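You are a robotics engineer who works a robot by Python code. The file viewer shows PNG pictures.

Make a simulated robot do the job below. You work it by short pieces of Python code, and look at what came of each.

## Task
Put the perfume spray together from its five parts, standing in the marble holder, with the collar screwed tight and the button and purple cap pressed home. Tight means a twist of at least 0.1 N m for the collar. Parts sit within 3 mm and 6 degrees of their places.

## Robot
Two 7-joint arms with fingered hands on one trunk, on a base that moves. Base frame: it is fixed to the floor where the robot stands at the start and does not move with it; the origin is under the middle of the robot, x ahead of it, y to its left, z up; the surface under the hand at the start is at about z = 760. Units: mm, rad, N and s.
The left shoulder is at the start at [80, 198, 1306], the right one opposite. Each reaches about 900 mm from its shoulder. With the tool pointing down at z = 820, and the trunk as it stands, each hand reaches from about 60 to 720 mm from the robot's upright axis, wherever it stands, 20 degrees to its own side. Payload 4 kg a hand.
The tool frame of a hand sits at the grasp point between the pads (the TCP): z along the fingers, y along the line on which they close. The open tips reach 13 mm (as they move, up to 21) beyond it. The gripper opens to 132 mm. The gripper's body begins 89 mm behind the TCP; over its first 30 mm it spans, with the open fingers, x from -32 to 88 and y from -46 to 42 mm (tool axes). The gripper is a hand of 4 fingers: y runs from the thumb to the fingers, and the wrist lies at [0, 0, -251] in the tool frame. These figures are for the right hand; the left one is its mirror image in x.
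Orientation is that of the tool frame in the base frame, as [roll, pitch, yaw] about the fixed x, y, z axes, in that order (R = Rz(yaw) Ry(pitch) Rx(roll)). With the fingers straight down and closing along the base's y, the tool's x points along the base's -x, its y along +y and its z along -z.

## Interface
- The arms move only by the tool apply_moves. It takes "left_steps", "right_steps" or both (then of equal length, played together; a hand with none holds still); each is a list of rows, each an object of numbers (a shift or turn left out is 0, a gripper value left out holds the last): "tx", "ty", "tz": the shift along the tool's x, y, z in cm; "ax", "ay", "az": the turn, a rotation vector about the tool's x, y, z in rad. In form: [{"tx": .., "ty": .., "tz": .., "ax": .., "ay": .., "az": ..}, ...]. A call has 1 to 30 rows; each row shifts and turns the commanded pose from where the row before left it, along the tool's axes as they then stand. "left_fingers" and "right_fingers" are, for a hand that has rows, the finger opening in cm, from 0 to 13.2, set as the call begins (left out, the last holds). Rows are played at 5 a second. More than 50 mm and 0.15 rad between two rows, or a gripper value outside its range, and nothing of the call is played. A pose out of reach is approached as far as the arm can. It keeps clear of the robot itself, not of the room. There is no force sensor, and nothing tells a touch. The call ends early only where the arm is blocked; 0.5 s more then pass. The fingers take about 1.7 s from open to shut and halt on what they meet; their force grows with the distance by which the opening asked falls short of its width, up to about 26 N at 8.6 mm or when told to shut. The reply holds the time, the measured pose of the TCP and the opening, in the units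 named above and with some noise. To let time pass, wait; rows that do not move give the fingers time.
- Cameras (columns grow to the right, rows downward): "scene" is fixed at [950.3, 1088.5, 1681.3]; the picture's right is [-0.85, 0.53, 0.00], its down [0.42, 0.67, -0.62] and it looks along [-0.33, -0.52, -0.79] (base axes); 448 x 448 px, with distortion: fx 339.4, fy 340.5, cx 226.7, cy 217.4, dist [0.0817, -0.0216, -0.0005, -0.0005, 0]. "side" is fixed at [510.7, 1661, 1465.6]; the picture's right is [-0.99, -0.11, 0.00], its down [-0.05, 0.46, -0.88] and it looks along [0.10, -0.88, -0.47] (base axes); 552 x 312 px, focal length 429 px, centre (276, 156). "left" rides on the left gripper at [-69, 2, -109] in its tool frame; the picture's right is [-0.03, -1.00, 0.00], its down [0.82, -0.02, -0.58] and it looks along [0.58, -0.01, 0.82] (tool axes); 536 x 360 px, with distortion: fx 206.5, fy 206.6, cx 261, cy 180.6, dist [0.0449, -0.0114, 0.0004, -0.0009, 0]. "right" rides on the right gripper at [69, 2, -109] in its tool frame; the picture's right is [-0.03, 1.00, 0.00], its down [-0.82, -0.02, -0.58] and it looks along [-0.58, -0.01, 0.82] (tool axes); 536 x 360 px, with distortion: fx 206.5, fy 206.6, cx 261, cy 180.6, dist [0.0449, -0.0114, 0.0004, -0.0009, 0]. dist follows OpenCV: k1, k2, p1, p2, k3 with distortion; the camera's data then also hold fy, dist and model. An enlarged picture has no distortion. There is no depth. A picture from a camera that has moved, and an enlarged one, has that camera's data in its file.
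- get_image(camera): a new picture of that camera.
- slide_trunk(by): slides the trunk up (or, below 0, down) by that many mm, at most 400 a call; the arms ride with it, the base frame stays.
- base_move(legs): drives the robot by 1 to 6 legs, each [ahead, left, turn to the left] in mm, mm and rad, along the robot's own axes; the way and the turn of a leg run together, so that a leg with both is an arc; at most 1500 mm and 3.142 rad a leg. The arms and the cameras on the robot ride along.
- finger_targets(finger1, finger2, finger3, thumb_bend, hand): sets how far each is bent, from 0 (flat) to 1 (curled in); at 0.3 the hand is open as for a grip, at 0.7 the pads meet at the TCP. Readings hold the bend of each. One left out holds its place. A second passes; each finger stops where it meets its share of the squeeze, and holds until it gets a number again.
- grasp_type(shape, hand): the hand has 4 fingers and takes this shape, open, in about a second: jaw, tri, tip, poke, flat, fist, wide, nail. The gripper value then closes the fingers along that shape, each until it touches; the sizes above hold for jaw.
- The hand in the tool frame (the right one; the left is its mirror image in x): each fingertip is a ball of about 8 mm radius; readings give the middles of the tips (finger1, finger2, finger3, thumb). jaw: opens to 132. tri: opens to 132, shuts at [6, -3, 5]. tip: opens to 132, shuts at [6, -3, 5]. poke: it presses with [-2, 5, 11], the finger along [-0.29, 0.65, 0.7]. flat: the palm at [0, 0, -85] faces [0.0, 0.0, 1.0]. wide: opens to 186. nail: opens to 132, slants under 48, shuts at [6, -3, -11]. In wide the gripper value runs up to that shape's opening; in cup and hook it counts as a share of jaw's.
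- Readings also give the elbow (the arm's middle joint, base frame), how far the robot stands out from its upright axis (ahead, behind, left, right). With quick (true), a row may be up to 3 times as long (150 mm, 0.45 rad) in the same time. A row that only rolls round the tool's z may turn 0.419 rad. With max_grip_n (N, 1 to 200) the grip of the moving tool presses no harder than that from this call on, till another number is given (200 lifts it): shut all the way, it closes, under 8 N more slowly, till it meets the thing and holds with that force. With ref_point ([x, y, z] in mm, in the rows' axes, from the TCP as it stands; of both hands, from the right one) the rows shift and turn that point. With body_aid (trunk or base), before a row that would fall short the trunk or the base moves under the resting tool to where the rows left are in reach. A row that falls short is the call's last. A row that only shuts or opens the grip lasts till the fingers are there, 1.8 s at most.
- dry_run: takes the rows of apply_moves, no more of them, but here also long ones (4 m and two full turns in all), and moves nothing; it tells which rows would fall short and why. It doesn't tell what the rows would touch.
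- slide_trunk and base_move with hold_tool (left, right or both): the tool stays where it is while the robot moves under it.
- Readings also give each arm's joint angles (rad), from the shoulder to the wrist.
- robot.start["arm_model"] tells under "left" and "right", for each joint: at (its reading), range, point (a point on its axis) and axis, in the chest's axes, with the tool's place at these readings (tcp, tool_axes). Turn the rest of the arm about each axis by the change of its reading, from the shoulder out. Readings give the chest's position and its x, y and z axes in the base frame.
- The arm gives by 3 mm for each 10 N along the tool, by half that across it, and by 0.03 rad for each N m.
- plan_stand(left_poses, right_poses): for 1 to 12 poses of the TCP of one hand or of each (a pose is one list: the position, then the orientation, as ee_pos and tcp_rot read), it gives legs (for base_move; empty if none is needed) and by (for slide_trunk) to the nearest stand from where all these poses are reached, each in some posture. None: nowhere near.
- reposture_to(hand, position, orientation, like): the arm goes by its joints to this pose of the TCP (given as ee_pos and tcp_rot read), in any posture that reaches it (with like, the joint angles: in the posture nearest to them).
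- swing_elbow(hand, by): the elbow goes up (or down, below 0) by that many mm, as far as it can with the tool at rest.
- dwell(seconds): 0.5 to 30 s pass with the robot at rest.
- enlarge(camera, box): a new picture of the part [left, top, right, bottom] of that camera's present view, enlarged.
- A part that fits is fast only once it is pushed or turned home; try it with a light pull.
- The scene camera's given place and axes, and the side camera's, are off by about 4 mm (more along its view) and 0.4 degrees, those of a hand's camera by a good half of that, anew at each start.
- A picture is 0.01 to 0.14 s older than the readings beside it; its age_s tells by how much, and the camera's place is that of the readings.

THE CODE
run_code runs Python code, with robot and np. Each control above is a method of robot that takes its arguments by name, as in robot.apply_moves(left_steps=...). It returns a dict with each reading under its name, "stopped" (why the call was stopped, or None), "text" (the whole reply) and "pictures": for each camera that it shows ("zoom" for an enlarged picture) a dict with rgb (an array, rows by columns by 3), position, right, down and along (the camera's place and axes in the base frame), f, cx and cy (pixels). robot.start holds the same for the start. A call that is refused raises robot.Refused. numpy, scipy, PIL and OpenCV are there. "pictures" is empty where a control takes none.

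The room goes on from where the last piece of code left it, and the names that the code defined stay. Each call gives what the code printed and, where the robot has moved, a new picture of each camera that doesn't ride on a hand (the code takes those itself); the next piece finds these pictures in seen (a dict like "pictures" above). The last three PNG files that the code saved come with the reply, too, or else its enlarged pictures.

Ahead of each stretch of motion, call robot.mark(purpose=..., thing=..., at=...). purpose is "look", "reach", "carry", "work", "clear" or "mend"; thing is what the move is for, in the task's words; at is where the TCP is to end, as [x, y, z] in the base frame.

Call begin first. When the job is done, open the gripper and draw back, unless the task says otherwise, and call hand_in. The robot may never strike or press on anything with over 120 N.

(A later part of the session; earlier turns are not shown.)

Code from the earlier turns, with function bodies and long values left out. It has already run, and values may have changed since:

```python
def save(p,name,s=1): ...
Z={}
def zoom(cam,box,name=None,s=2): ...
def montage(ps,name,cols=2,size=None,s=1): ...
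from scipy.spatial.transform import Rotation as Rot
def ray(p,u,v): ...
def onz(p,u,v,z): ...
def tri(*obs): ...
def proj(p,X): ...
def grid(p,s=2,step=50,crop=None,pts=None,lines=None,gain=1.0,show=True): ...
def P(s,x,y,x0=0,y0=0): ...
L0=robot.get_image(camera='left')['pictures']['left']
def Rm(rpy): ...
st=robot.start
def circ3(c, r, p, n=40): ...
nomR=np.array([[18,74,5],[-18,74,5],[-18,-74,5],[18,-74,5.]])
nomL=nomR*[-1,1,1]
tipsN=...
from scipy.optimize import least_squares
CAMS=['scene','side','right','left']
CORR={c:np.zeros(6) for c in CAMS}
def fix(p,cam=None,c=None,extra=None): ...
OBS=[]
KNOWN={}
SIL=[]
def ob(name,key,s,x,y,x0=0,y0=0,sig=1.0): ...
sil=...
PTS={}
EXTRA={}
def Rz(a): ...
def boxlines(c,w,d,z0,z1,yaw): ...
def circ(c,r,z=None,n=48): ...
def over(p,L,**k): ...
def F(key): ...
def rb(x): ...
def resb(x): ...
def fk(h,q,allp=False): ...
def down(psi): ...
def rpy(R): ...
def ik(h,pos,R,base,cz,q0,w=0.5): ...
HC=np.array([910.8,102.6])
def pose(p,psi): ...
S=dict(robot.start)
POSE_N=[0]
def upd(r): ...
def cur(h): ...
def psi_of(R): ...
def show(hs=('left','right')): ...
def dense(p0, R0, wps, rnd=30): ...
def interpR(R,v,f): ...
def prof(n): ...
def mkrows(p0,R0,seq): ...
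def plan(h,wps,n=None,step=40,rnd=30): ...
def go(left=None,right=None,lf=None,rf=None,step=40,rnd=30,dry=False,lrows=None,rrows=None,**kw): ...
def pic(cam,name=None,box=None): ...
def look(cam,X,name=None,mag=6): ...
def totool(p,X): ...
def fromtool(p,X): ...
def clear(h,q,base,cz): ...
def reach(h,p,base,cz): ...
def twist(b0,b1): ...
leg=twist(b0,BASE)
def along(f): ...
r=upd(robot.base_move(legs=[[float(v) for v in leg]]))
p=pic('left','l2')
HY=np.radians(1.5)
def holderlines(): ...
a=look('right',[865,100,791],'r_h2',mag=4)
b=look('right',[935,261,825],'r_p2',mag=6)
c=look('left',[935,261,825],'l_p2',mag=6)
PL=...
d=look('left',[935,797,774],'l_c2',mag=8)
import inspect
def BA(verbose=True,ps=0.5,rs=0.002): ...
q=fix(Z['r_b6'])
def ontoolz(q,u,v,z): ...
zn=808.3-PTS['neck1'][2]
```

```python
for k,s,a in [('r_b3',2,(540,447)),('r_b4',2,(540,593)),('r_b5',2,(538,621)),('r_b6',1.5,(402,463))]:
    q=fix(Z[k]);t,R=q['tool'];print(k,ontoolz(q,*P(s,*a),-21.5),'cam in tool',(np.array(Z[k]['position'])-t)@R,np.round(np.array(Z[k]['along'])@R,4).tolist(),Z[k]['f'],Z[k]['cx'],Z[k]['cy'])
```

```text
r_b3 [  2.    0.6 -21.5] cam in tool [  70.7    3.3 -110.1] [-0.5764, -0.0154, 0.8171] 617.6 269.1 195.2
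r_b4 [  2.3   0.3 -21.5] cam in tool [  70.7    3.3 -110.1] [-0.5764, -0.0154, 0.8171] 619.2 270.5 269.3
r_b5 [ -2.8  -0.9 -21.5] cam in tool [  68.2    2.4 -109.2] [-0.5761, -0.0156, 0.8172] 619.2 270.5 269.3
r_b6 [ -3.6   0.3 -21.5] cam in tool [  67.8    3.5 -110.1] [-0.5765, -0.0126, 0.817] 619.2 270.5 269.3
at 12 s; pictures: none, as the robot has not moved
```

```python
def A_of(p):
    A=np.array([p['right'],p['down'],p['along']],float).T;U,_,Vt=np.linalg.svd(A);return U@Vt
Z['r_bottle']['tool']=(np.array(st['right_ee_pos']),Rm(st['right_tcp_rot']));L0['tool']=(np.array(st['left_ee_pos']),Rm(st['left_tcp_rot']))
rp=[Z[k] for k in('r_bottle','r_b1','r_b3','r_b5','r_b6','r2')];lp=[L0,Z['l1'],Z['l2']]
M=np.diag([-1.,1,1])
for p in rp+lp:
    t,R=p['tool'];print((np.array(p['position'])-t)@R,np.round(R.T@A_of(p),4).T.ravel().tolist())
pos=np.mean([(np.array(p['position'])-p['tool'][0])@p['tool'][1] for p in rp]+[M@((np.array(p['position'])-p['tool'][0])@p['tool'][1]) for p in lp],0)
Am=np.mean([p['tool'][1].T@A_of(p) for p in rp]+[M@p['tool'][1].T@A_of(p)@M for p in lp],0);U,_,Vt=np.linalg.svd(Am);Am=U@Vt
print(np.round(pos,2).tolist(),np.round(Am,4).tolist())
MOUNT={'right':(np.array([69.,2.3,-109.2]),Am),'left':(np.array([-69.,2.3,-109.2]),M@Am@M)}
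def toolfromcam(p,h):
    c,A=MOUNT[h];R=A_of(p)@A.T;return np.array(p['position'])-R@c,R
for p,h in [(p,'right') for p in rp]+[(p,'left') for p in lp]:
    t,R=toolfromcam(p,h);print(t,p['tool'][0],'psi %.2f %.2f'%(np.degrees(psi_of(R)),np.degrees(psi_of(p['tool'][1]))),np.round(np.degrees(R[:2,2]),2).tolist(),np.round(np.degrees(p['tool'][1][:2,2]),2).tolist())
```

```text
[  68.     3.1 -108.3] [-0.0266, 0.9996, -0.001, -0.8158, -0.0223, -0.5779, -0.5777, -0.0146, 0.8161]
[  67.3    3.  -109.2] [-0.0243, 0.9997, -0.0016, -0.8162, -0.0207, -0.5775, -0.5773, -0.0128, 0.8164]
[  70.7    3.3 -110.1] [-0.0266, 0.9996, 0.0, -0.8168, -0.0217, -0.5765, -0.5763, -0.0154, 0.8171]
[  68.2    2.4 -109.2] [-0.0272, 0.9996, -0.0, -0.8169, -0.0222, -0.5763, -0.5761, -0.0156, 0.8172]
[  67.8    3.5 -110.1] [-0.0215, 0.9998, 0.0002, -0.8168, -0.0175, -0.5766, -0.5765, -0.0126, 0.817]
[  68.2    2.6 -109.3] [-0.0241, 0.9997, -0.0023, -0.8138, -0.021, -0.5807, -0.5806, -0.0121, 0.8141]
[ -70.5   -0.1 -108.8] [-0.0241, -0.9997, 0.0009, 0.8152, -0.0202, -0.5788, 0.5786, -0.0133, 0.8155]
[ -68.2    2.6 -107.2] [-0.0217, -0.9998, -0.0035, 0.8158, -0.0157, -0.5781, 0.5779, -0.0154, 0.8159]
[ -69.     3.  -107.4] [-0.0265, -0.9996, -0.0004, 0.8167, -0.0214, -0.5767, 0.5765, -0.0156, 0.817]
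[68.64, 2.6, -108.82] [[-0.0247, -0.816, -0.5775], [0.9997, -0.0203, -0.0141], [-0.0002, -0.5777, 0.8163]]
[ 661.1 -410.4 1002.2] [ 660.1 -411.1 1003.1] psi -0.07 0.03 [-0.1, 0.01] [-0.11, -0.03]
[ 623.6 -316.6  858.6] [ 621.8 -317.   858.6] psi -15.99 -16.02 [0.29, 0.21] [0.28, 0.13]
[ 582.9 -352.1  808.3] [ 584.4 -353.5  807.5] psi -16.53 -16.42 [-0.27, -0.21] [-0.18, -0.22]
[ 581.2 -352.5  808.2] [ 580.6 -352.3  808.3] psi -16.56 -16.42 [-0.26, -0.14] [-0.17, -0.17]
[ 526.7 -138.   952. ] [ 526.1 -139.6  951.2] psi 17.64 17.45 [-0.11, 0.1] [-0.04, 0.14]
[875.1  37.7 952.9] [873.9  37.1 952.5] psi 1.50 1.47 [0.21, 0.16] [-0.0, 0.03]
[357.2 433.9 973.2] [355.9 436.2 973.5] psi -0.00 0.03 [-0.14, 0.0] [-0.06, -0.03]
[357.2 436.3 971.7] [356.3 436.4 973.7] psi -179.89 -179.71 [-0.32, 0.12] [-0.34, -0.09]
[869.2 637.6 972.7] [869.5 638.  974.6] psi 164.29 164.19 [-0.22, 0.13] [-0.16, 0.08]
at 12 s; pictures: none, as the robot has not moved
```

```python
MOUNT={'right':(np.array([68.9,2.3,-109.0]),Am),'left':(np.array([-68.9,2.3,-109.0]),M@Am@M)}
def fuse(p):
    h=p['cam']
    if p.get('fused') or h not in MOUNT:return p
    t1,R1=toolfromcam(p,h);t0,R0=p['tool']
    t=(t0+t1)/2;R=Rot.from_matrix([R0,R1]).mean().as_matrix()
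    c,A=MOUNT[h];p['tool']=(t,R);p['position']=t+R@c;p['right'],p['down'],p['along']=(R@A).T;p['fused']=True
    return p
for k,p in Z.items():
    if p.get('cam') in MOUNT:
        if 'tool' not in p: p['tool']=(np.array(st[p['cam']+'_ee_pos']),Rm(st[p['cam']+'_tcp_rot']))
        fuse(p)
_pic=pic
def pic(cam,name=None,box=None): return fuse(_pic(cam,name,box))
FUS={}
def cur0(h): return np.array(S[h+'_ee_pos'],float),Rm(S[h+'_tcp_rot'])
def _pic(cam,name=None,box=None):
    p=robot.get_image(camera=cam)['pictures'][cam] if box is None else robot.enlarge(camera=cam,box=[int(round(b)) for b in box])['pictures']['zoom']
    p['cam']=cam;p['pose']=None if cam in('scene','side') else f'{cam}{POSE_N[0]}'
    if p['pose']: p['tool']=cur0(cam)
    if name:Z[name]=p
    return p
def cur(h):
    k=(h,POSE_N[0])
    if k not in FUS: FUS[k]=pic(h)['tool']
    return FUS[k][0].copy(),FUS[k][1].copy()
for h,nom in(('right',nomR),('left',nomL)):
    t,R=Z[h+'_tip0']['tool'];tipsN[h]=t+nom@R.T
    for i in range(4): KNOWN[f'{h}{i}']=(tipsN[h][i],0.6)
SIL=[]
for k,Lq in sil.items():
    h,i=k.split('_tip')
    for q in Lq: SIL.append((Z[k],*P(1.4,*q),tipsN[h][int(i)]))
OBS=[o for o in OBS if not(o[0]=='fr1' and o[1] is Z['r1'])]
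EXTRA.clear();BA()
for n in ['h_far_l','h_far_r','h_near_r','h_near_r_bot','p_far_l','p_far_r','p_near_l','p_near_r','stem_top','blk_nr','collar','btn','cap','neck0','neck1']:print(n,PTS[n])
for k,s,a in [('r_b3',2,(540,447)),('r_b4',2,(540,593)),('r_b5',2,(538,621)),('r_b6',1.5,(402,463))]:
    q=fix(Z[k]);print(k,ontoolz(q,*P(s,*a),-21.5))
q=fix(Z['r_b6'])
Lt=[fromtool(q,l) for l in boxlines([-1,0.2],45,45,-10.5,47.8,0)+[circ([-1,.2,-21.5],8.5),circ([-1,.2,-21.5],6.5)]]
grid(Z['r_b6'],gain=1.3,lines=[proj(q,l) for l in Lt]+[circ3(t,8,q) for t in fromtool(q,[[18,29,5],[-18,29,5],[-18,-29,5],[18,-29,5]])]).save('m1.png')
```

```text
cost 24.89288251987294 n 299 shape [0.33, 0.37, 0.0]
scene [-2.45, 0.35, 0.04] [0.08, -0.14, -0.0]
side [-1.82, 0.28, 2.98] [-0.08, -0.09, 0.26]
right [-0.25, 0.42, -1.81] [0.13, -0.03, -0.09]
left [-2.0, -0.19, 0.11] [-0.05, 0.07, 0.14]
   left1 [0.1 0.1 0.2] [0.11, -0.05, -0.01]
   left5 [-0.1  0.   0.1] [-0.01, 0.0, -0.0]
   right0 [ 0.3  0.1 -0.1] [0.01, -0.02, 0.02]
   right1 [-0.1  0.2 -0.1] [0.03, 0.01, 0.0]
   right2 [ 0.2 -0.3  0.2] [-0.02, -0.02, -0.01]
   right5 [-0.3 -0.2 -0. ] [-0.08, 0.08, 0.01]
  res ('fr1', 'side', None, array([-3.3,  1.5]))
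h_far_l [963.1  34.9 791.8]
h_far_r [863.5  32.  792. ]
h_near_r [860.6 171.7 791.6]
h_near_r_bot [860.9 171.6 761.5]
p_far_l [937.   81.6 793.1]
p_far_r [886.8  77.1 791.8]
p_near_l [935.2 128.3 792. ]
p_near_r [885.7 127.5 792.4]
stem_top [941.6 261.  848.1]
blk_nr [908.4 281.7 807.9]
collar [935.7 796.5 774. ]
btn [537.7 921.6 772.6]
cap [522.9 112.3 803.8]
neck0 [ 623.2 -318.2  830.3]
neck1 [ 583.3 -352.4  830. ]
r_b3 [  0.5   0.5 -21.5]
r_b4 [  0.8   0.2 -21.5]
r_b5 [ -2.5  -0.1 -21.5]
r_b6 [ -2.1  -0.2 -21.5]
at 12 s; pictures: m1.png
```

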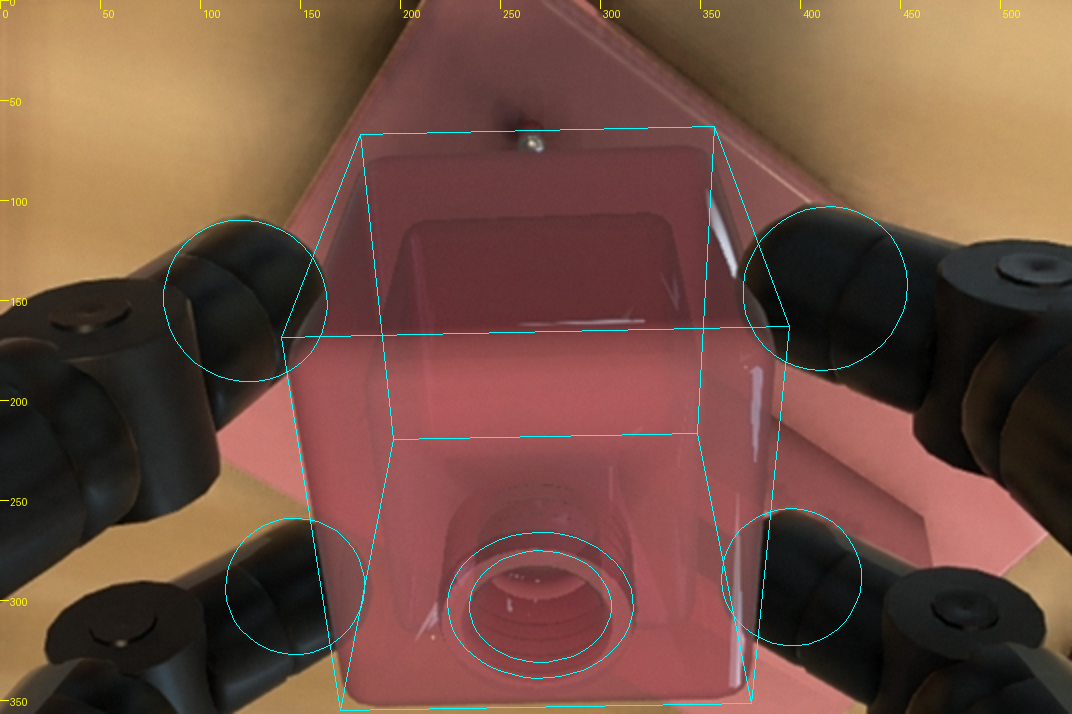

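```python
HC=np.array([911.5,103.3]);HY=np.radians(1.4)
BIN=np.array([-2.4,-0.1,47.8])
def tcp_for(X,off,R): return np.array(X,float)-R@off
Rt=down(HY)
robot.mark(purpose='carry',thing='bottle',at=[909.1,103.3,823])
go(right=[(tcp_for([*HC,830],BIN,Rt),Rt),(tcp_for([*HC,797],BIN,Rt),None)],step=28,rnd=15)
show(['right']);print(cur('right')[0],'lid clear',clear('right',np.array(S['right_joint angles']),S['robot x, y, heading'],S['chest position'][2]))
def bottlelines(h='right'):
    t,R=cur(h);return [l@R.T+t for l in boxlines(BIN[:2],45,45,-10.5,47.8,0)]
a=pic('right','r_h3',[190,50,330,144]);over(a,holderlines()[:1]+bottlelines()[1:2],gain=1.5).save('m1.png')
b=look('scene',[*HC,800],'sc_h3',mag=9);over(b,holderlines()[:1]+bottlelines()[1:2],gain=1.5).save('m2.png')
```

```text
t 14.2 stopped None base [409.2, 317.2, -0.277] chest [412.4, 317.6, 1320.7]
right [909.9 104.7 843. ] psi 1.47 tilt [-0.14, 0.08] open 42.5 jaw q [-0.274, 0.211, 0.501, 1.112, 2.302, 2.3, 0.698] elbow [606.4, 103.4, 1053.5]
   tips [[18.4, 27.9, 5.1], [-18.0, 28.1, 5.4], [-17.8, -28.2, 4.9], [18.6, -27.4, 5.1]] [0.58, 0.58, 0.58, 0.57]
[909.9 104.7 843. ] lid clear 120.08551079594163
at 14 s; pictures: scene, side, m1.png, m2.png
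```

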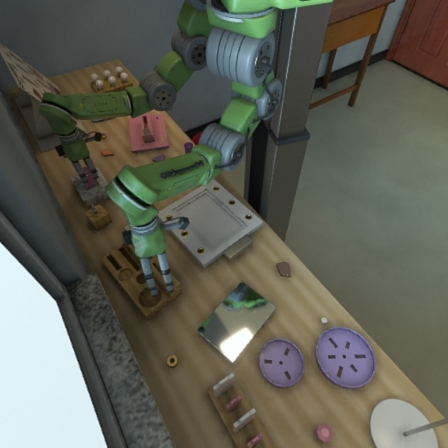

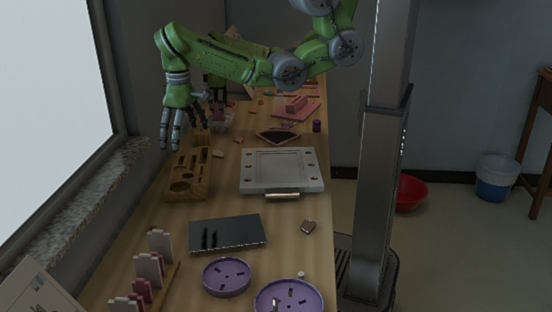

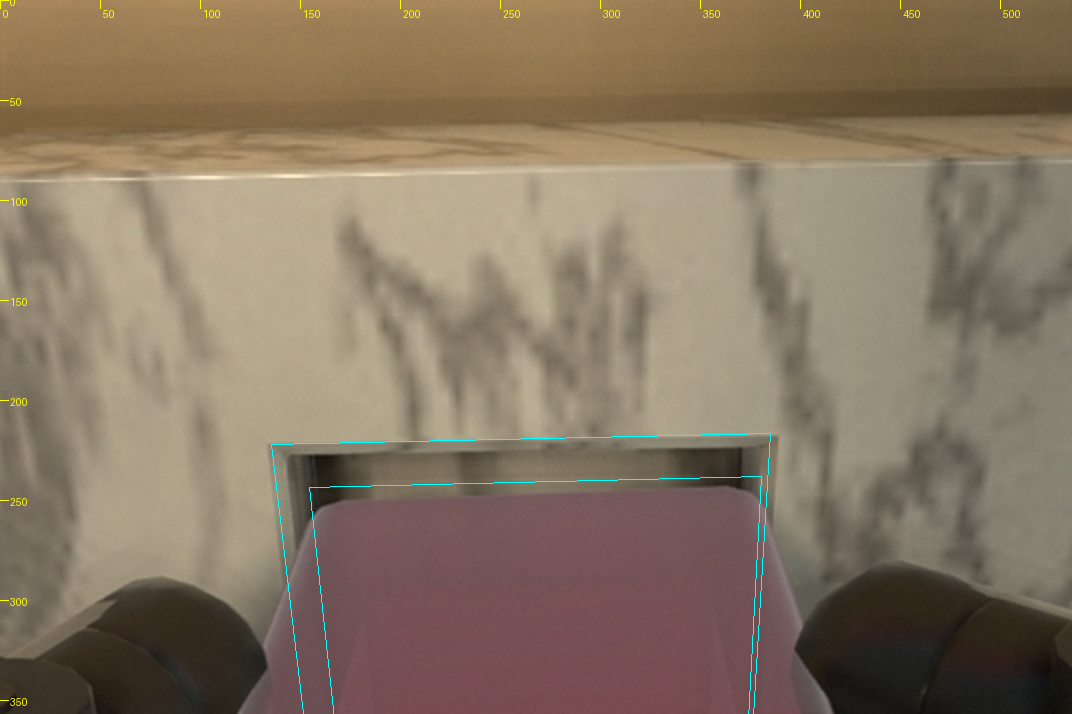

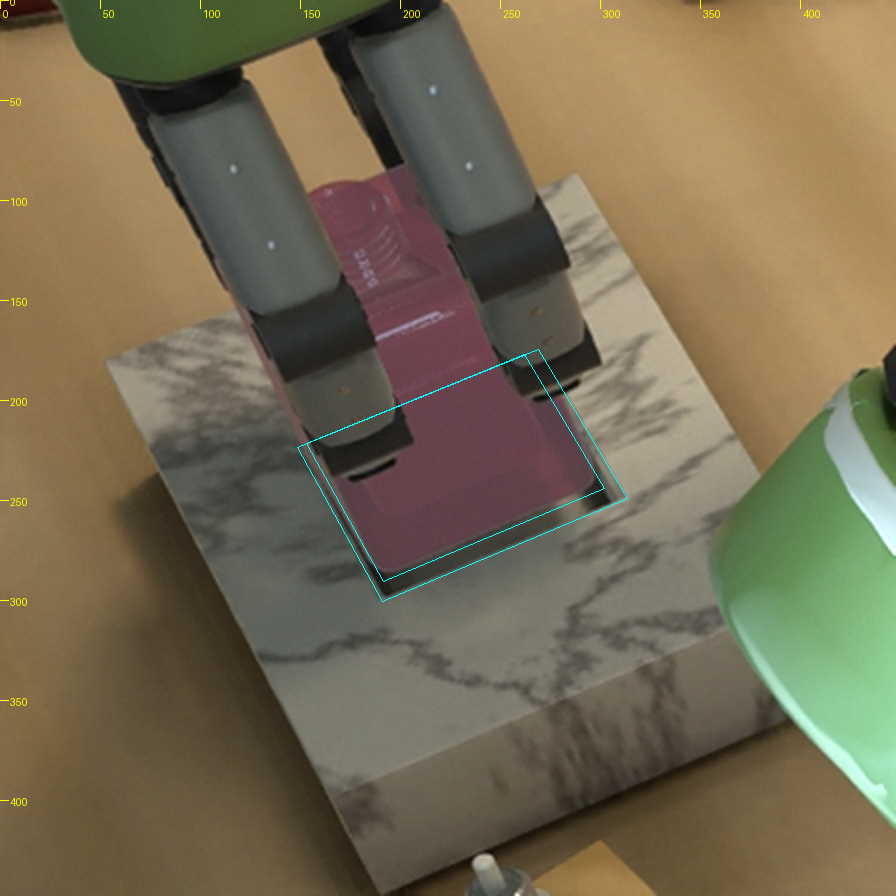

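```python
go(right=[([909.0,103.5,841],Rt),([909.0,103.5,823.0],None)],step=5,rnd=1)
show(['right']);print(cur('right')[0])
a=pic('right','r_h4',[170,90,350,210]);montage([grid(Z['r_b6'],gain=1.3,s=1.5),over(a,holderlines()[:1],gain=1.5,s=1.5)],'m1.png')
b=look('scene',[*HC,800],'sc_h4',mag=9);over(b,holderlines()[:1]+boxlines(HC,45,45,775.5,833.8,HY)+[circ([*HC,845],8.5)],gain=1.5).save('m2.png')
```

```text
t 15.5 stopped None base [409.2, 317.2, -0.277] chest [412.4, 317.6, 1320.7]
right [908.9 102.7 822.5] psi 1.52 tilt [-0.19, -0.03] open 42.5 jaw q [-0.272, 0.225, 0.445, 1.101, 2.354, 2.218, 0.749] elbow [601.7, 104.5, 1051.4]
   tips [[18.4, 27.9, 5.1], [-18.0, 28.1, 5.4], [-17.8, -28.2, 4.9], [18.6, -27.4, 5.1]] [0.58, 0.58, 0.58, 0.57]
[908.9 102.7 822.5]
at 16 s; pictures: scene, side, m1.png, m2.png
```

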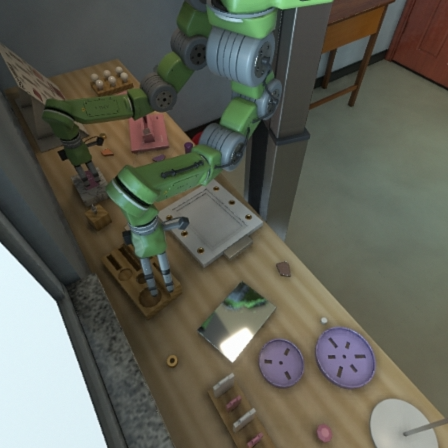

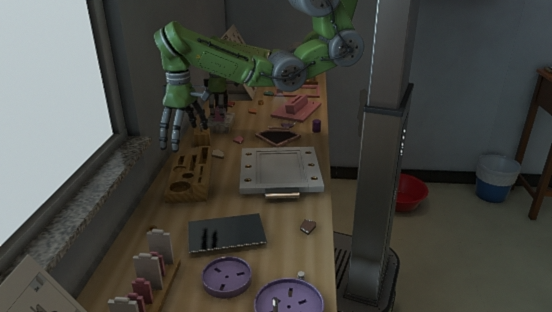

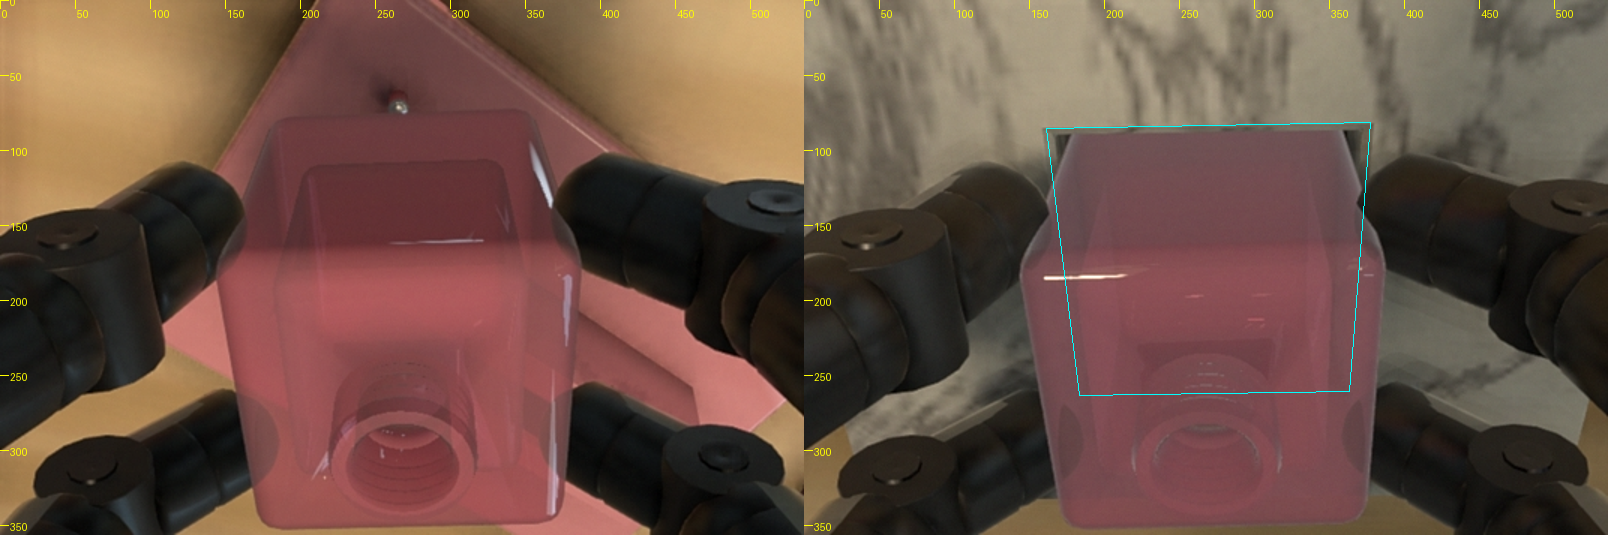

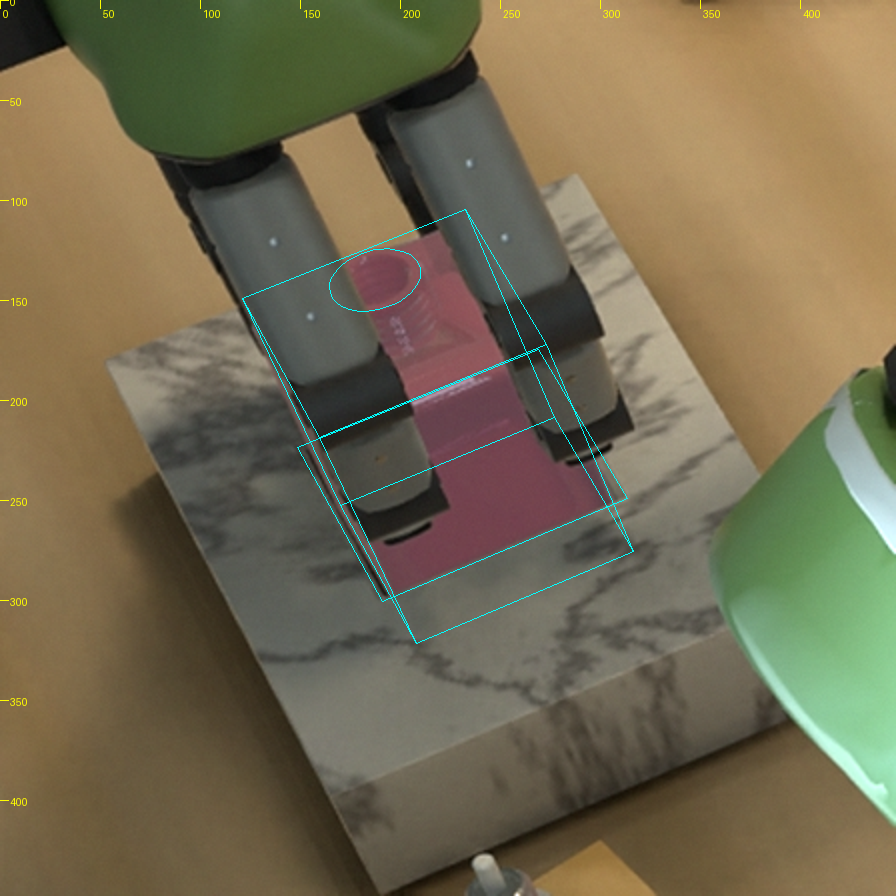

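```python
robot.mark(purpose='clear',thing='bottle',at=[909,103,885])
p0,R0_=cur('right')
rows=[{'tx':0}]*2+plan('right',[([*p0[:2],880],None),([930,235,905],down(0))],step=32,rnd=25)
upd(robot.apply_moves(right_steps=rows,right_fingers=8.0))
robot.mark(purpose='reach',thing='pump',at=[941.6,261,840])
upd(robot.grasp_type(shape='tri',hand='right'))
show(['right'])
p=pic('right','r3');grid(p,gain=1.5).save('m1.png')
b=look('scene',[*HC,800],'sc_h5',mag=9);over(b,holderlines()[:1]+boxlines(HC,45,45,775.5,833.8,HY)[1:2]+[circ([*HC,845],8.5)],gain=1.5).save('m2.png')
b=look('scene',[930,235,930],'sc_tri',mag=5);grid(b,gain=1.5).save('m3.png')
```

```text
t 20.1 stopped None base [409.2, 317.2, -0.277] chest [412.9, 317.7, 1321.4]
right [930.7 234.7 904.7] psi -0.32 tilt [0.11, -0.24] open 125.7 tri q [-0.534, 0.368, 0.522, 1.03, 2.171, 2.475, 0.864] elbow [637.1, 160.7, 1086.4]
   tips [[18.6, 72.5, 5.0], [-17.7, 72.8, 3.9], [-18.0, -71.9, 5.3], [17.8, -72.8, 5.3]] [0.31, 0.3, 0.3, 0.32]
at 20 s; pictures: scene, side, m1.png, m2.png, m3.png
```

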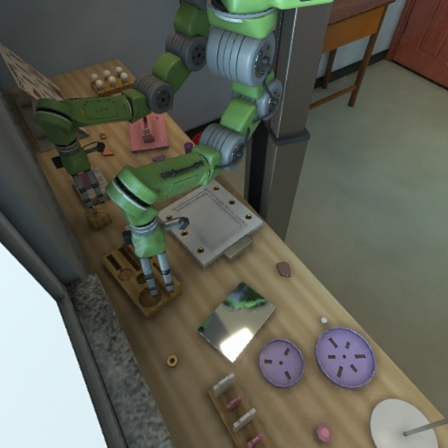

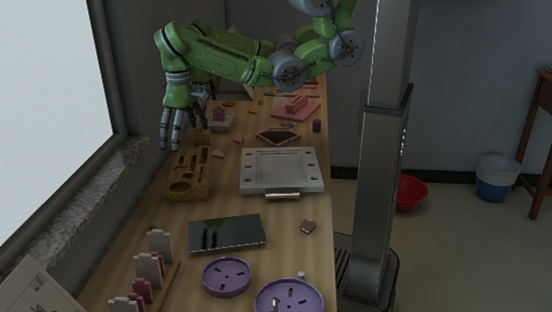

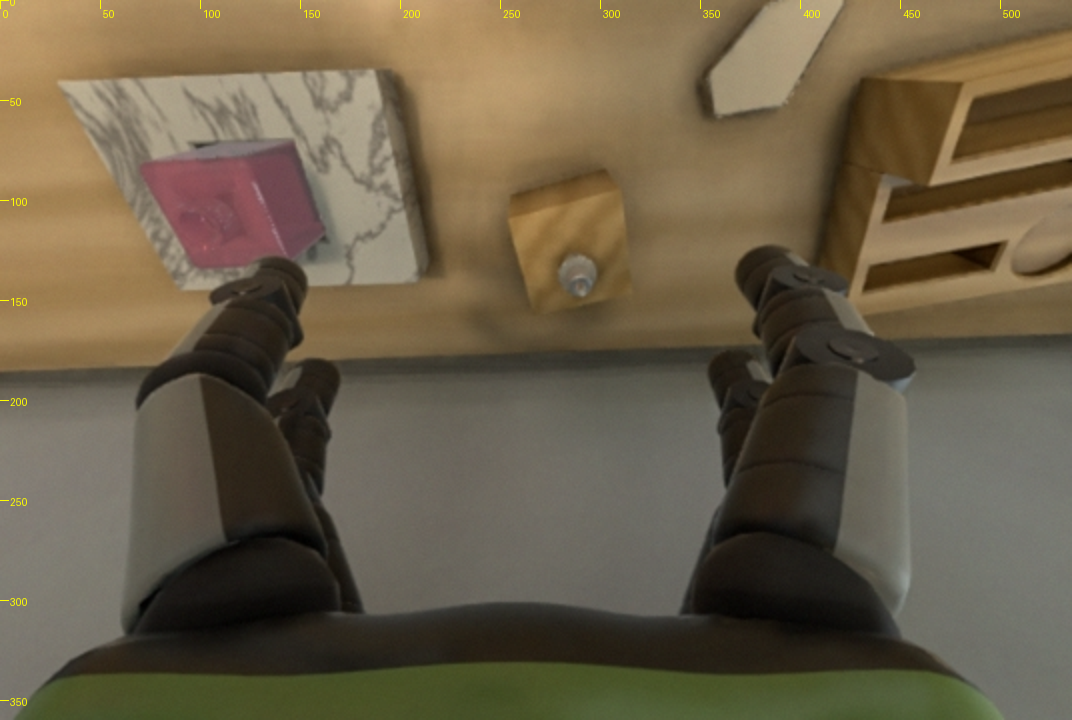

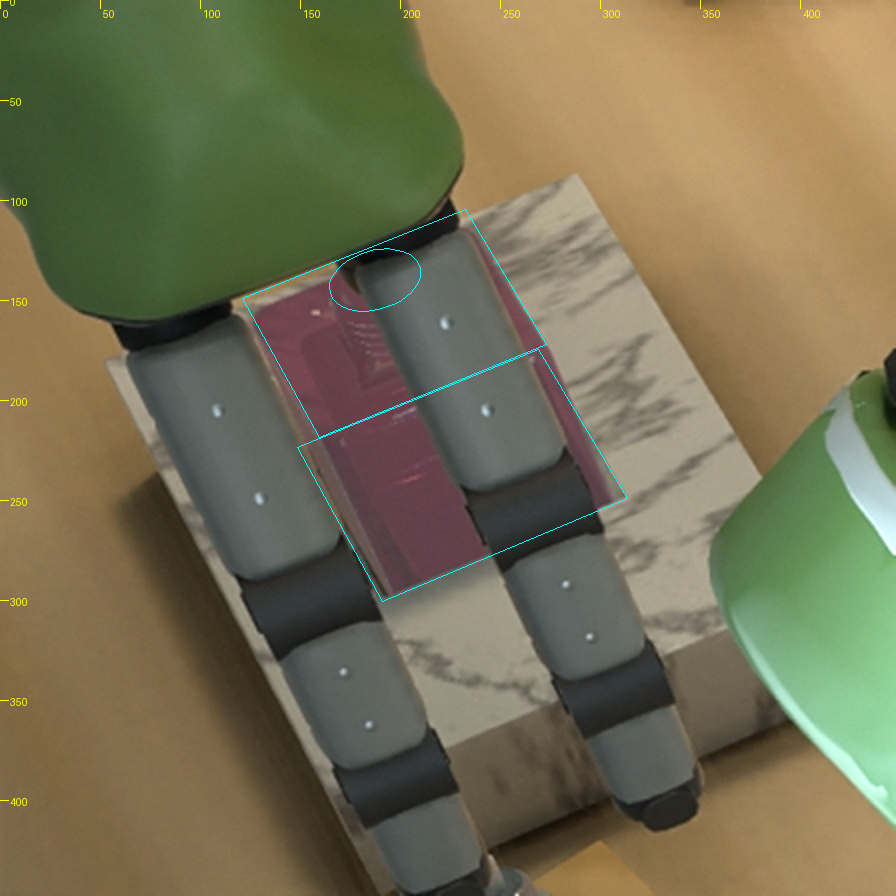

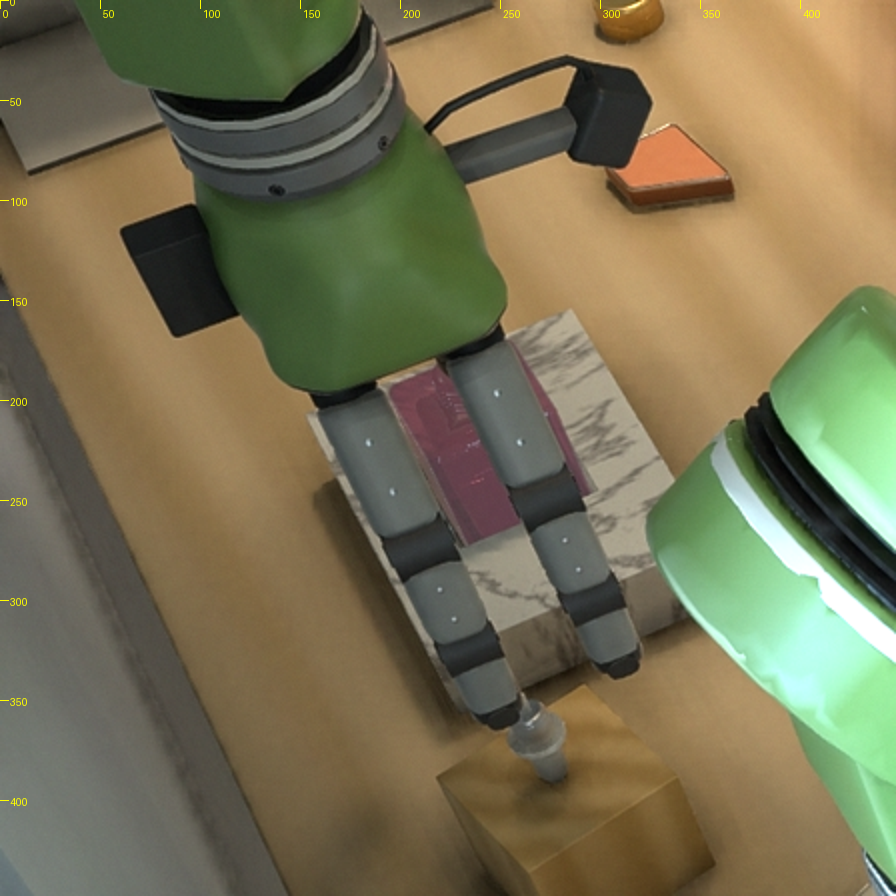

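```python
a=look('right',[941,261,835],'r_p3',mag=10)
PU=np.array([941.6,261.0])
def pumplines(c,dz=0): return [circ(c,2,848+dz),circ(c,6,840+dz),circ(c,6,830+dz),circ(c,9,830+dz),circ(c,9,828+dz),circ(c,5,810+dz)]
PL=pumplines(PU)
montage([over(a,PL,gain=1.5,s=1.5),over(Z['r_p2'],PL,gain=1.5,s=2.5,crop=(150,110,400,300)),over(Z['l_p2'],PL,gain=1.7,s=2.5,crop=(150,110,400,300)),over(Z['sd_holder'],PL,gain=1.6,s=4.5,crop=(80,130,220,250))],'m1.png')
```

```text
at 20 s; pictures: m1.png
```

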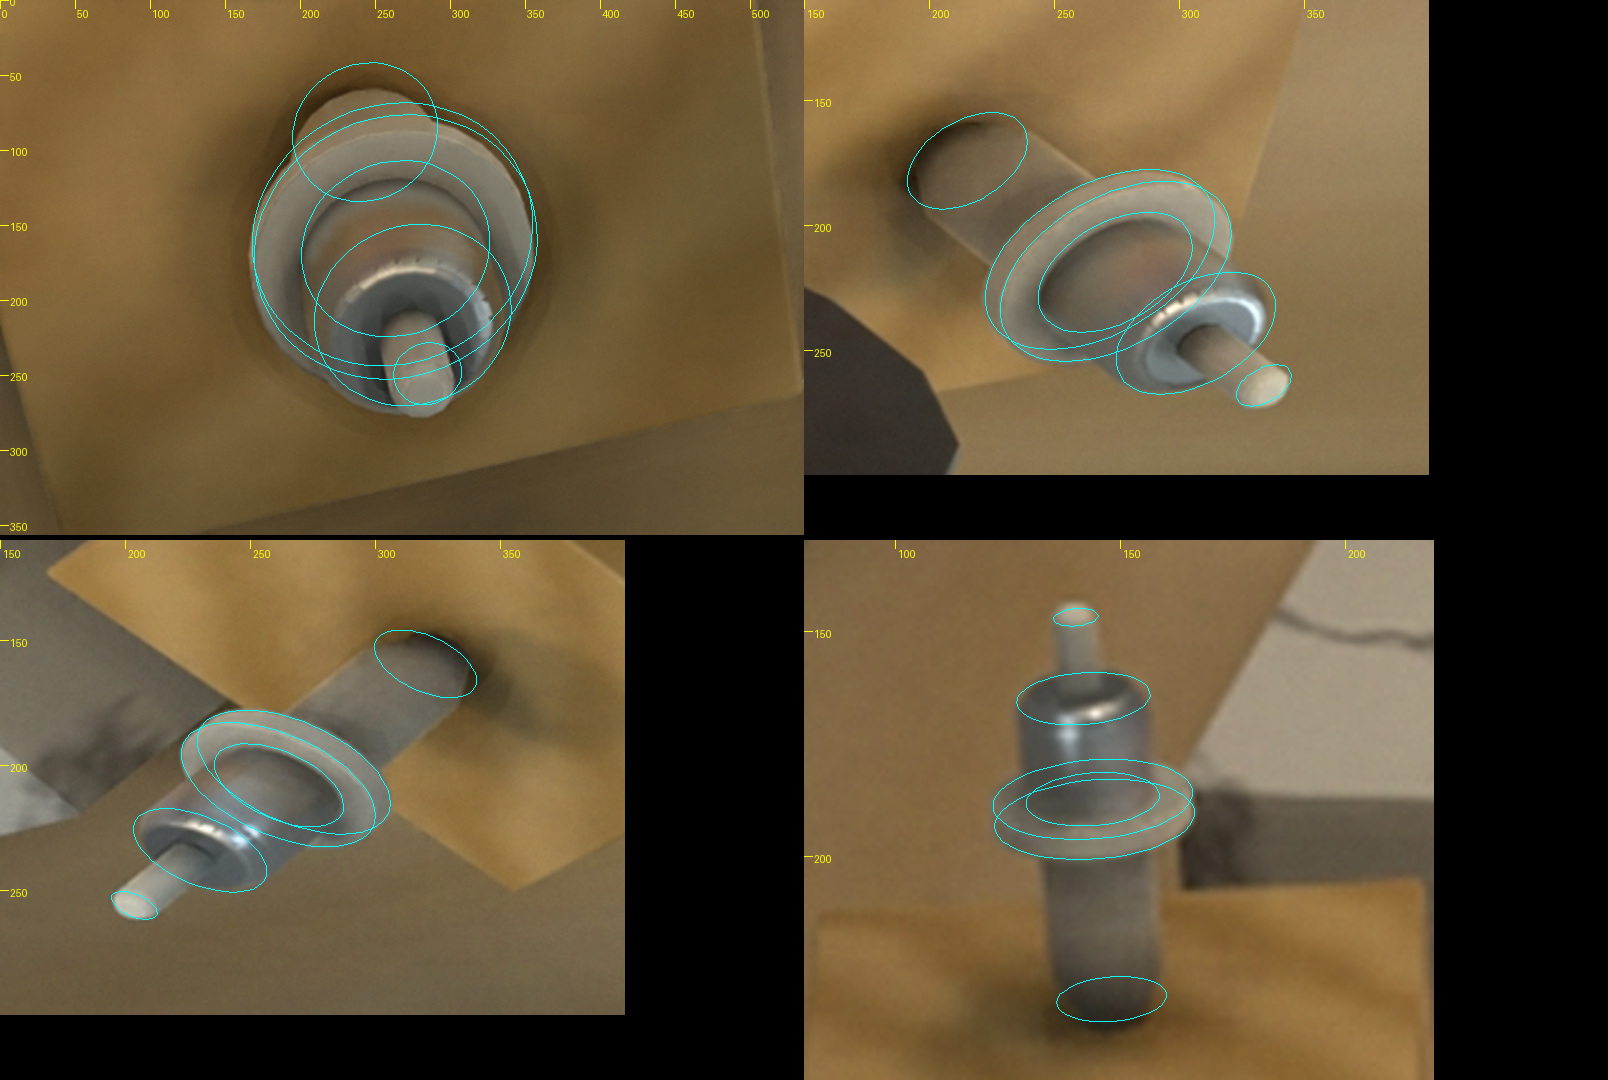

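```python
Rt=down(0)
go(right=[(tcp_for([941.8,261,872],[6,-3,5],Rt),Rt)],rf=3.0,step=10)
show(['right']);print(cur('right')[0])
a=pic('right','r_p4',[170,80,350,200]);q=fix(a)
over(a,PL,gain=1.5).save('m1.png')
p=pic('right','r4');grid(p,gain=1.5).save('m2.png')
b=look('scene',[936,261,880],'sc_tri',mag=7);grid(b,gain=1.5).save('m3.png')
```

```text
t 21.8 stopped None base [409.2, 317.2, -0.277] chest [413.0, 317.9, 1321.4]
right [948.  265.4 877.4] psi 0.19 tilt [0.18, 0.04] open 41.0 tri q [-0.578, 0.51, 0.347, 0.956, 2.316, 2.276, 1.04] elbow [654.1, 174.0, 1090.6]
   tips [[18.1, 24.5, 6.5], [-17.6, 25.0, 5.8], [-17.2, -26.0, 5.5], [18.0, -32.5, 6.0]] [0.6, 0.6, 0.59, 0.55]
[948.  265.4 877.4]
at 22 s; pictures: scene, side, m1.png, m2.png, m3.png
```

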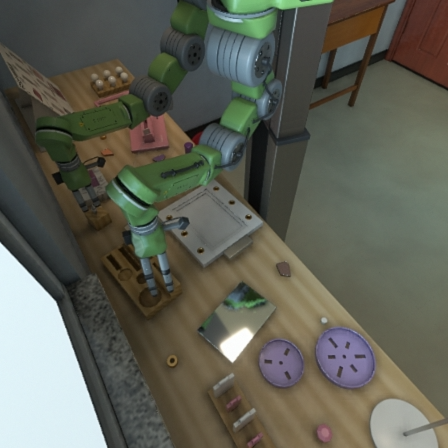

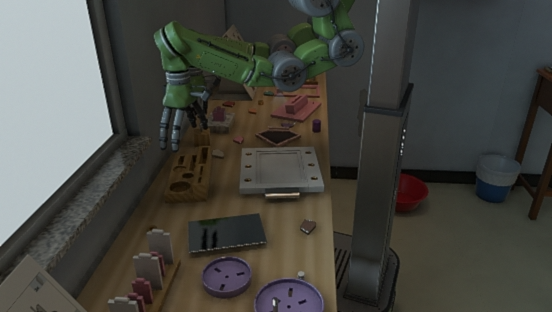

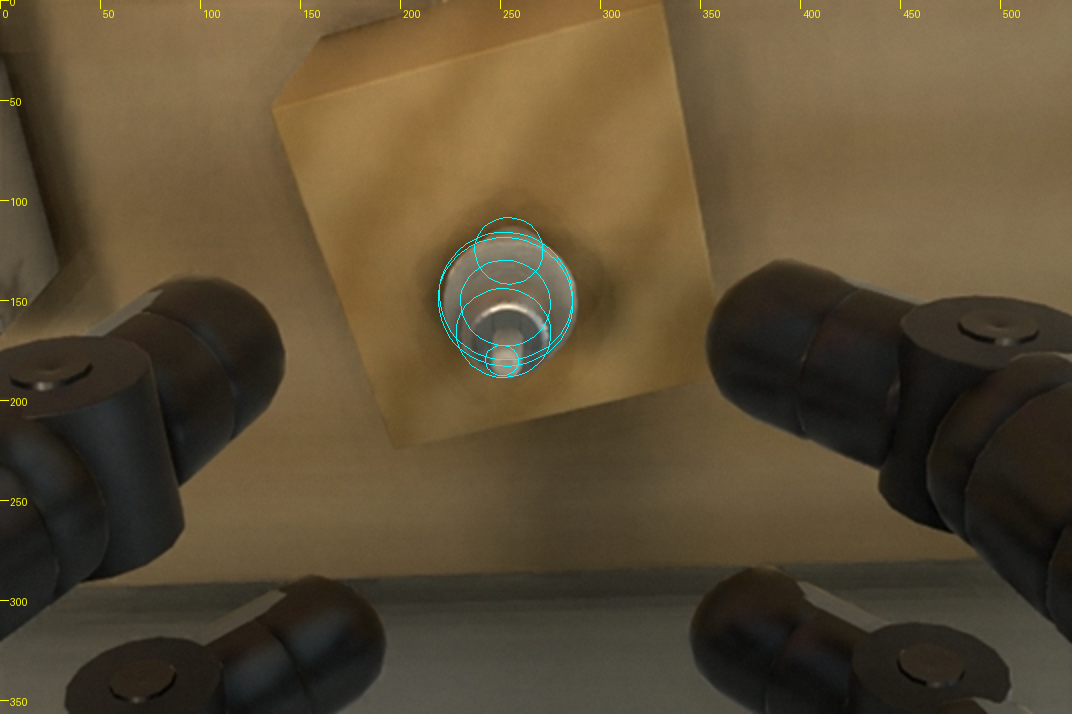

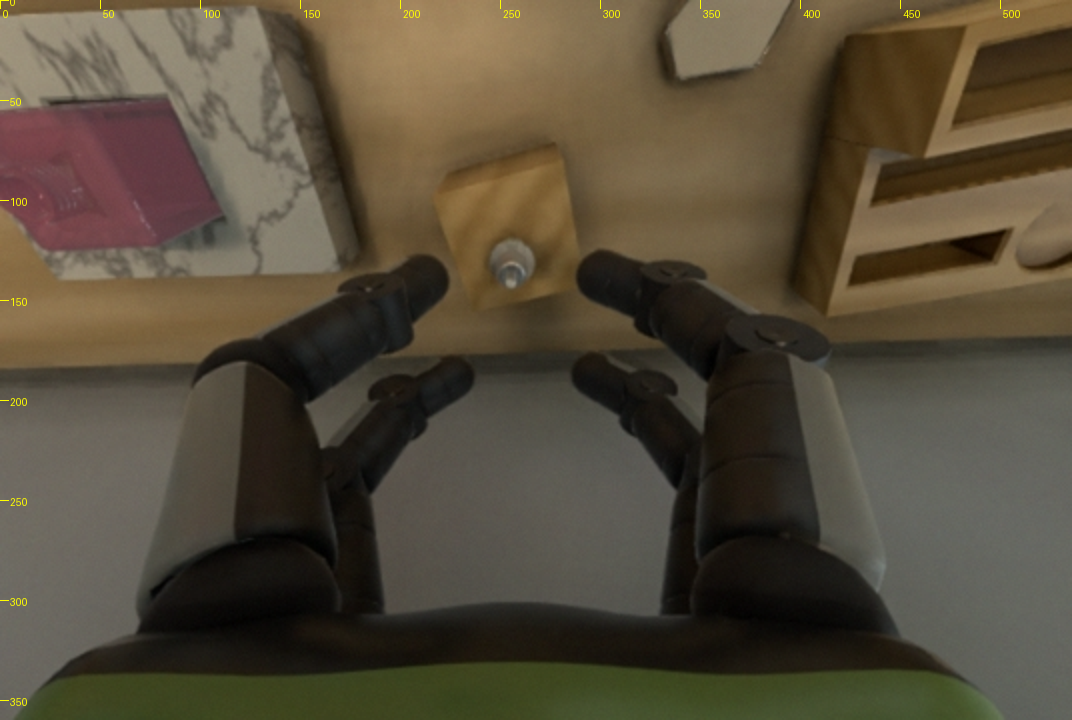

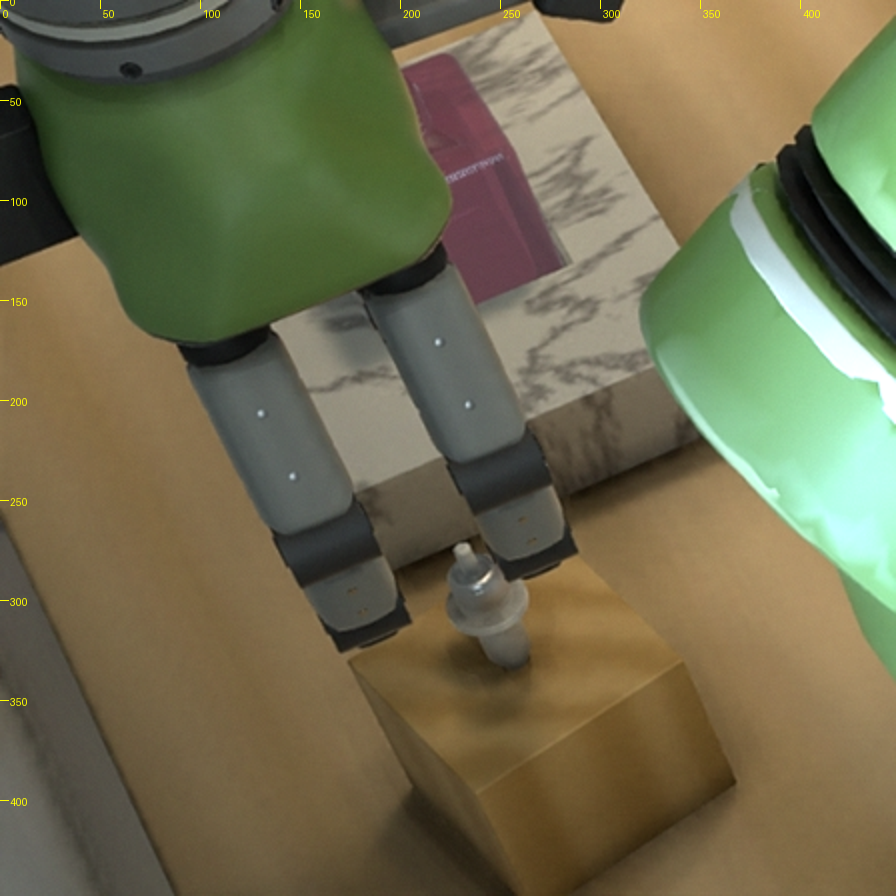

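```python
r=robot.dry_run(right_steps=[{'tx':0}]);print(r['text'])
a=pic('right','r_p5',[170,80,350,200]);q=fix(a)
grid(a,gain=1.5,lines=[circ3(t,8,q) for t in fromtool(q,[[18,23,5],[-18,23,5],[-18,-23,5],[18,-23,5]])]).save('m1.png')
```

```text
every row is in reach
right fingertips at the last pose, as now bent (base frame): [[930.0, 288.0, 871.0], [966.0, 288.0, 872.0], [966.0, 242.0, 872.0], [930.0, 238.0, 871.0]]
at 22 s; pictures: scene, side, m1.png
```

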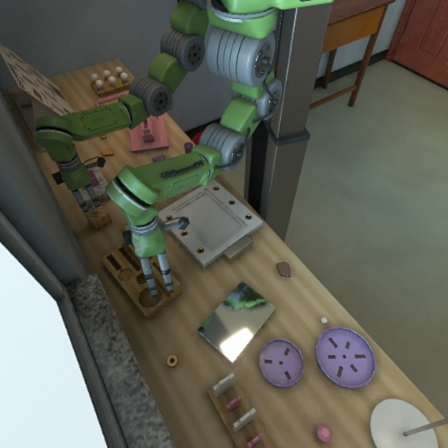

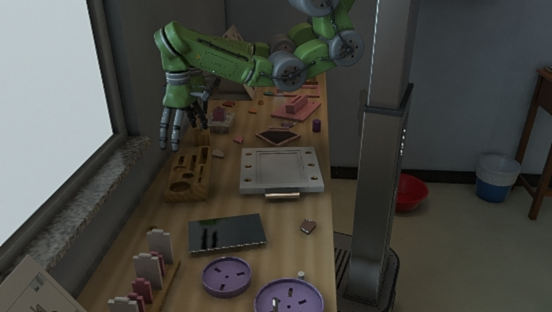

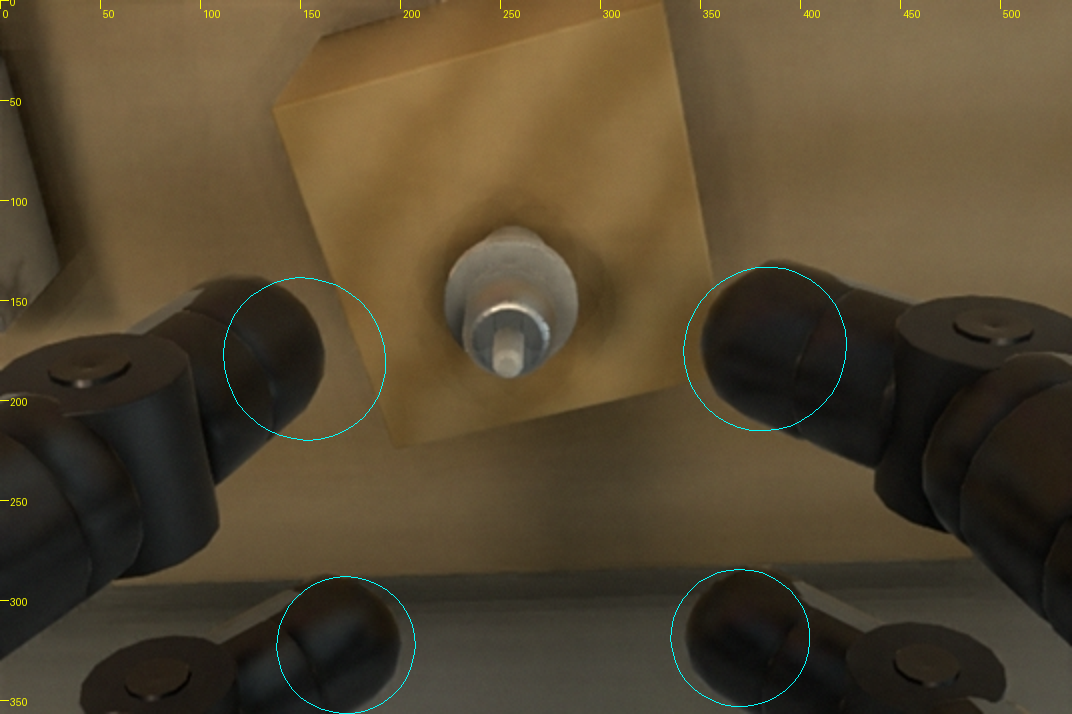

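```python
X=onz(q,*P(2,509,362),848.1);print(X,totool(q,X))
X2=onz(q,*P(2,511,303),829.5);print(X2,totool(q,X2))
PU=(X[:2]+X2[:2])/2
T=tcp_for([*PU,837.3],[18,-0.5,5.5],Rt);print(T)
robot.mark(purpose='reach',thing='pump',at=T.tolist())
go(right=[(T+[0,0,22],Rt),(T,None)],rf=2.6,step=9,rnd=6)
show(['right']);print(cur('right')[0])
a=pic('right','r_p6',[215,95,305,155]);q=fix(a)
over(a,pumplines(PU),gain=1.6).save('m1.png')
b=look('scene',[*PU,835],'sc_p6',mag=12);over(b,pumplines(PU),gain=1.6).save('m2.png')
```

```text
[941.8 261.8 848.1] [ 6.3 -3.5 29.3]
[941.7 261.7 829.5] [ 6.4 -3.7 47.9]
[959.8 262.2 842.8]
t 23.6 stopped None base [409.2, 317.2, -0.277] chest [413.2, 317.9, 1321.4]
right [959.5 262.4 843. ] psi -0.19 tilt [-0.4, 0.23] open 25.4 tri q [-0.564, 0.6, 0.22, 0.873, 2.435, 2.094, 1.147] elbow [663.1, 172.7, 1094.3]
   tips [[17.1, 19.5, 4.7], [-17.7, 20.4, 5.2], [-18.4, -20.0, 5.1], [18.0, -20.7, 4.6]] [0.62, 0.62, 0.63, 0.62]
[959.5 262.4 843. ]
at 24 s; pictures: scene, side, m1.png, m2.png
```

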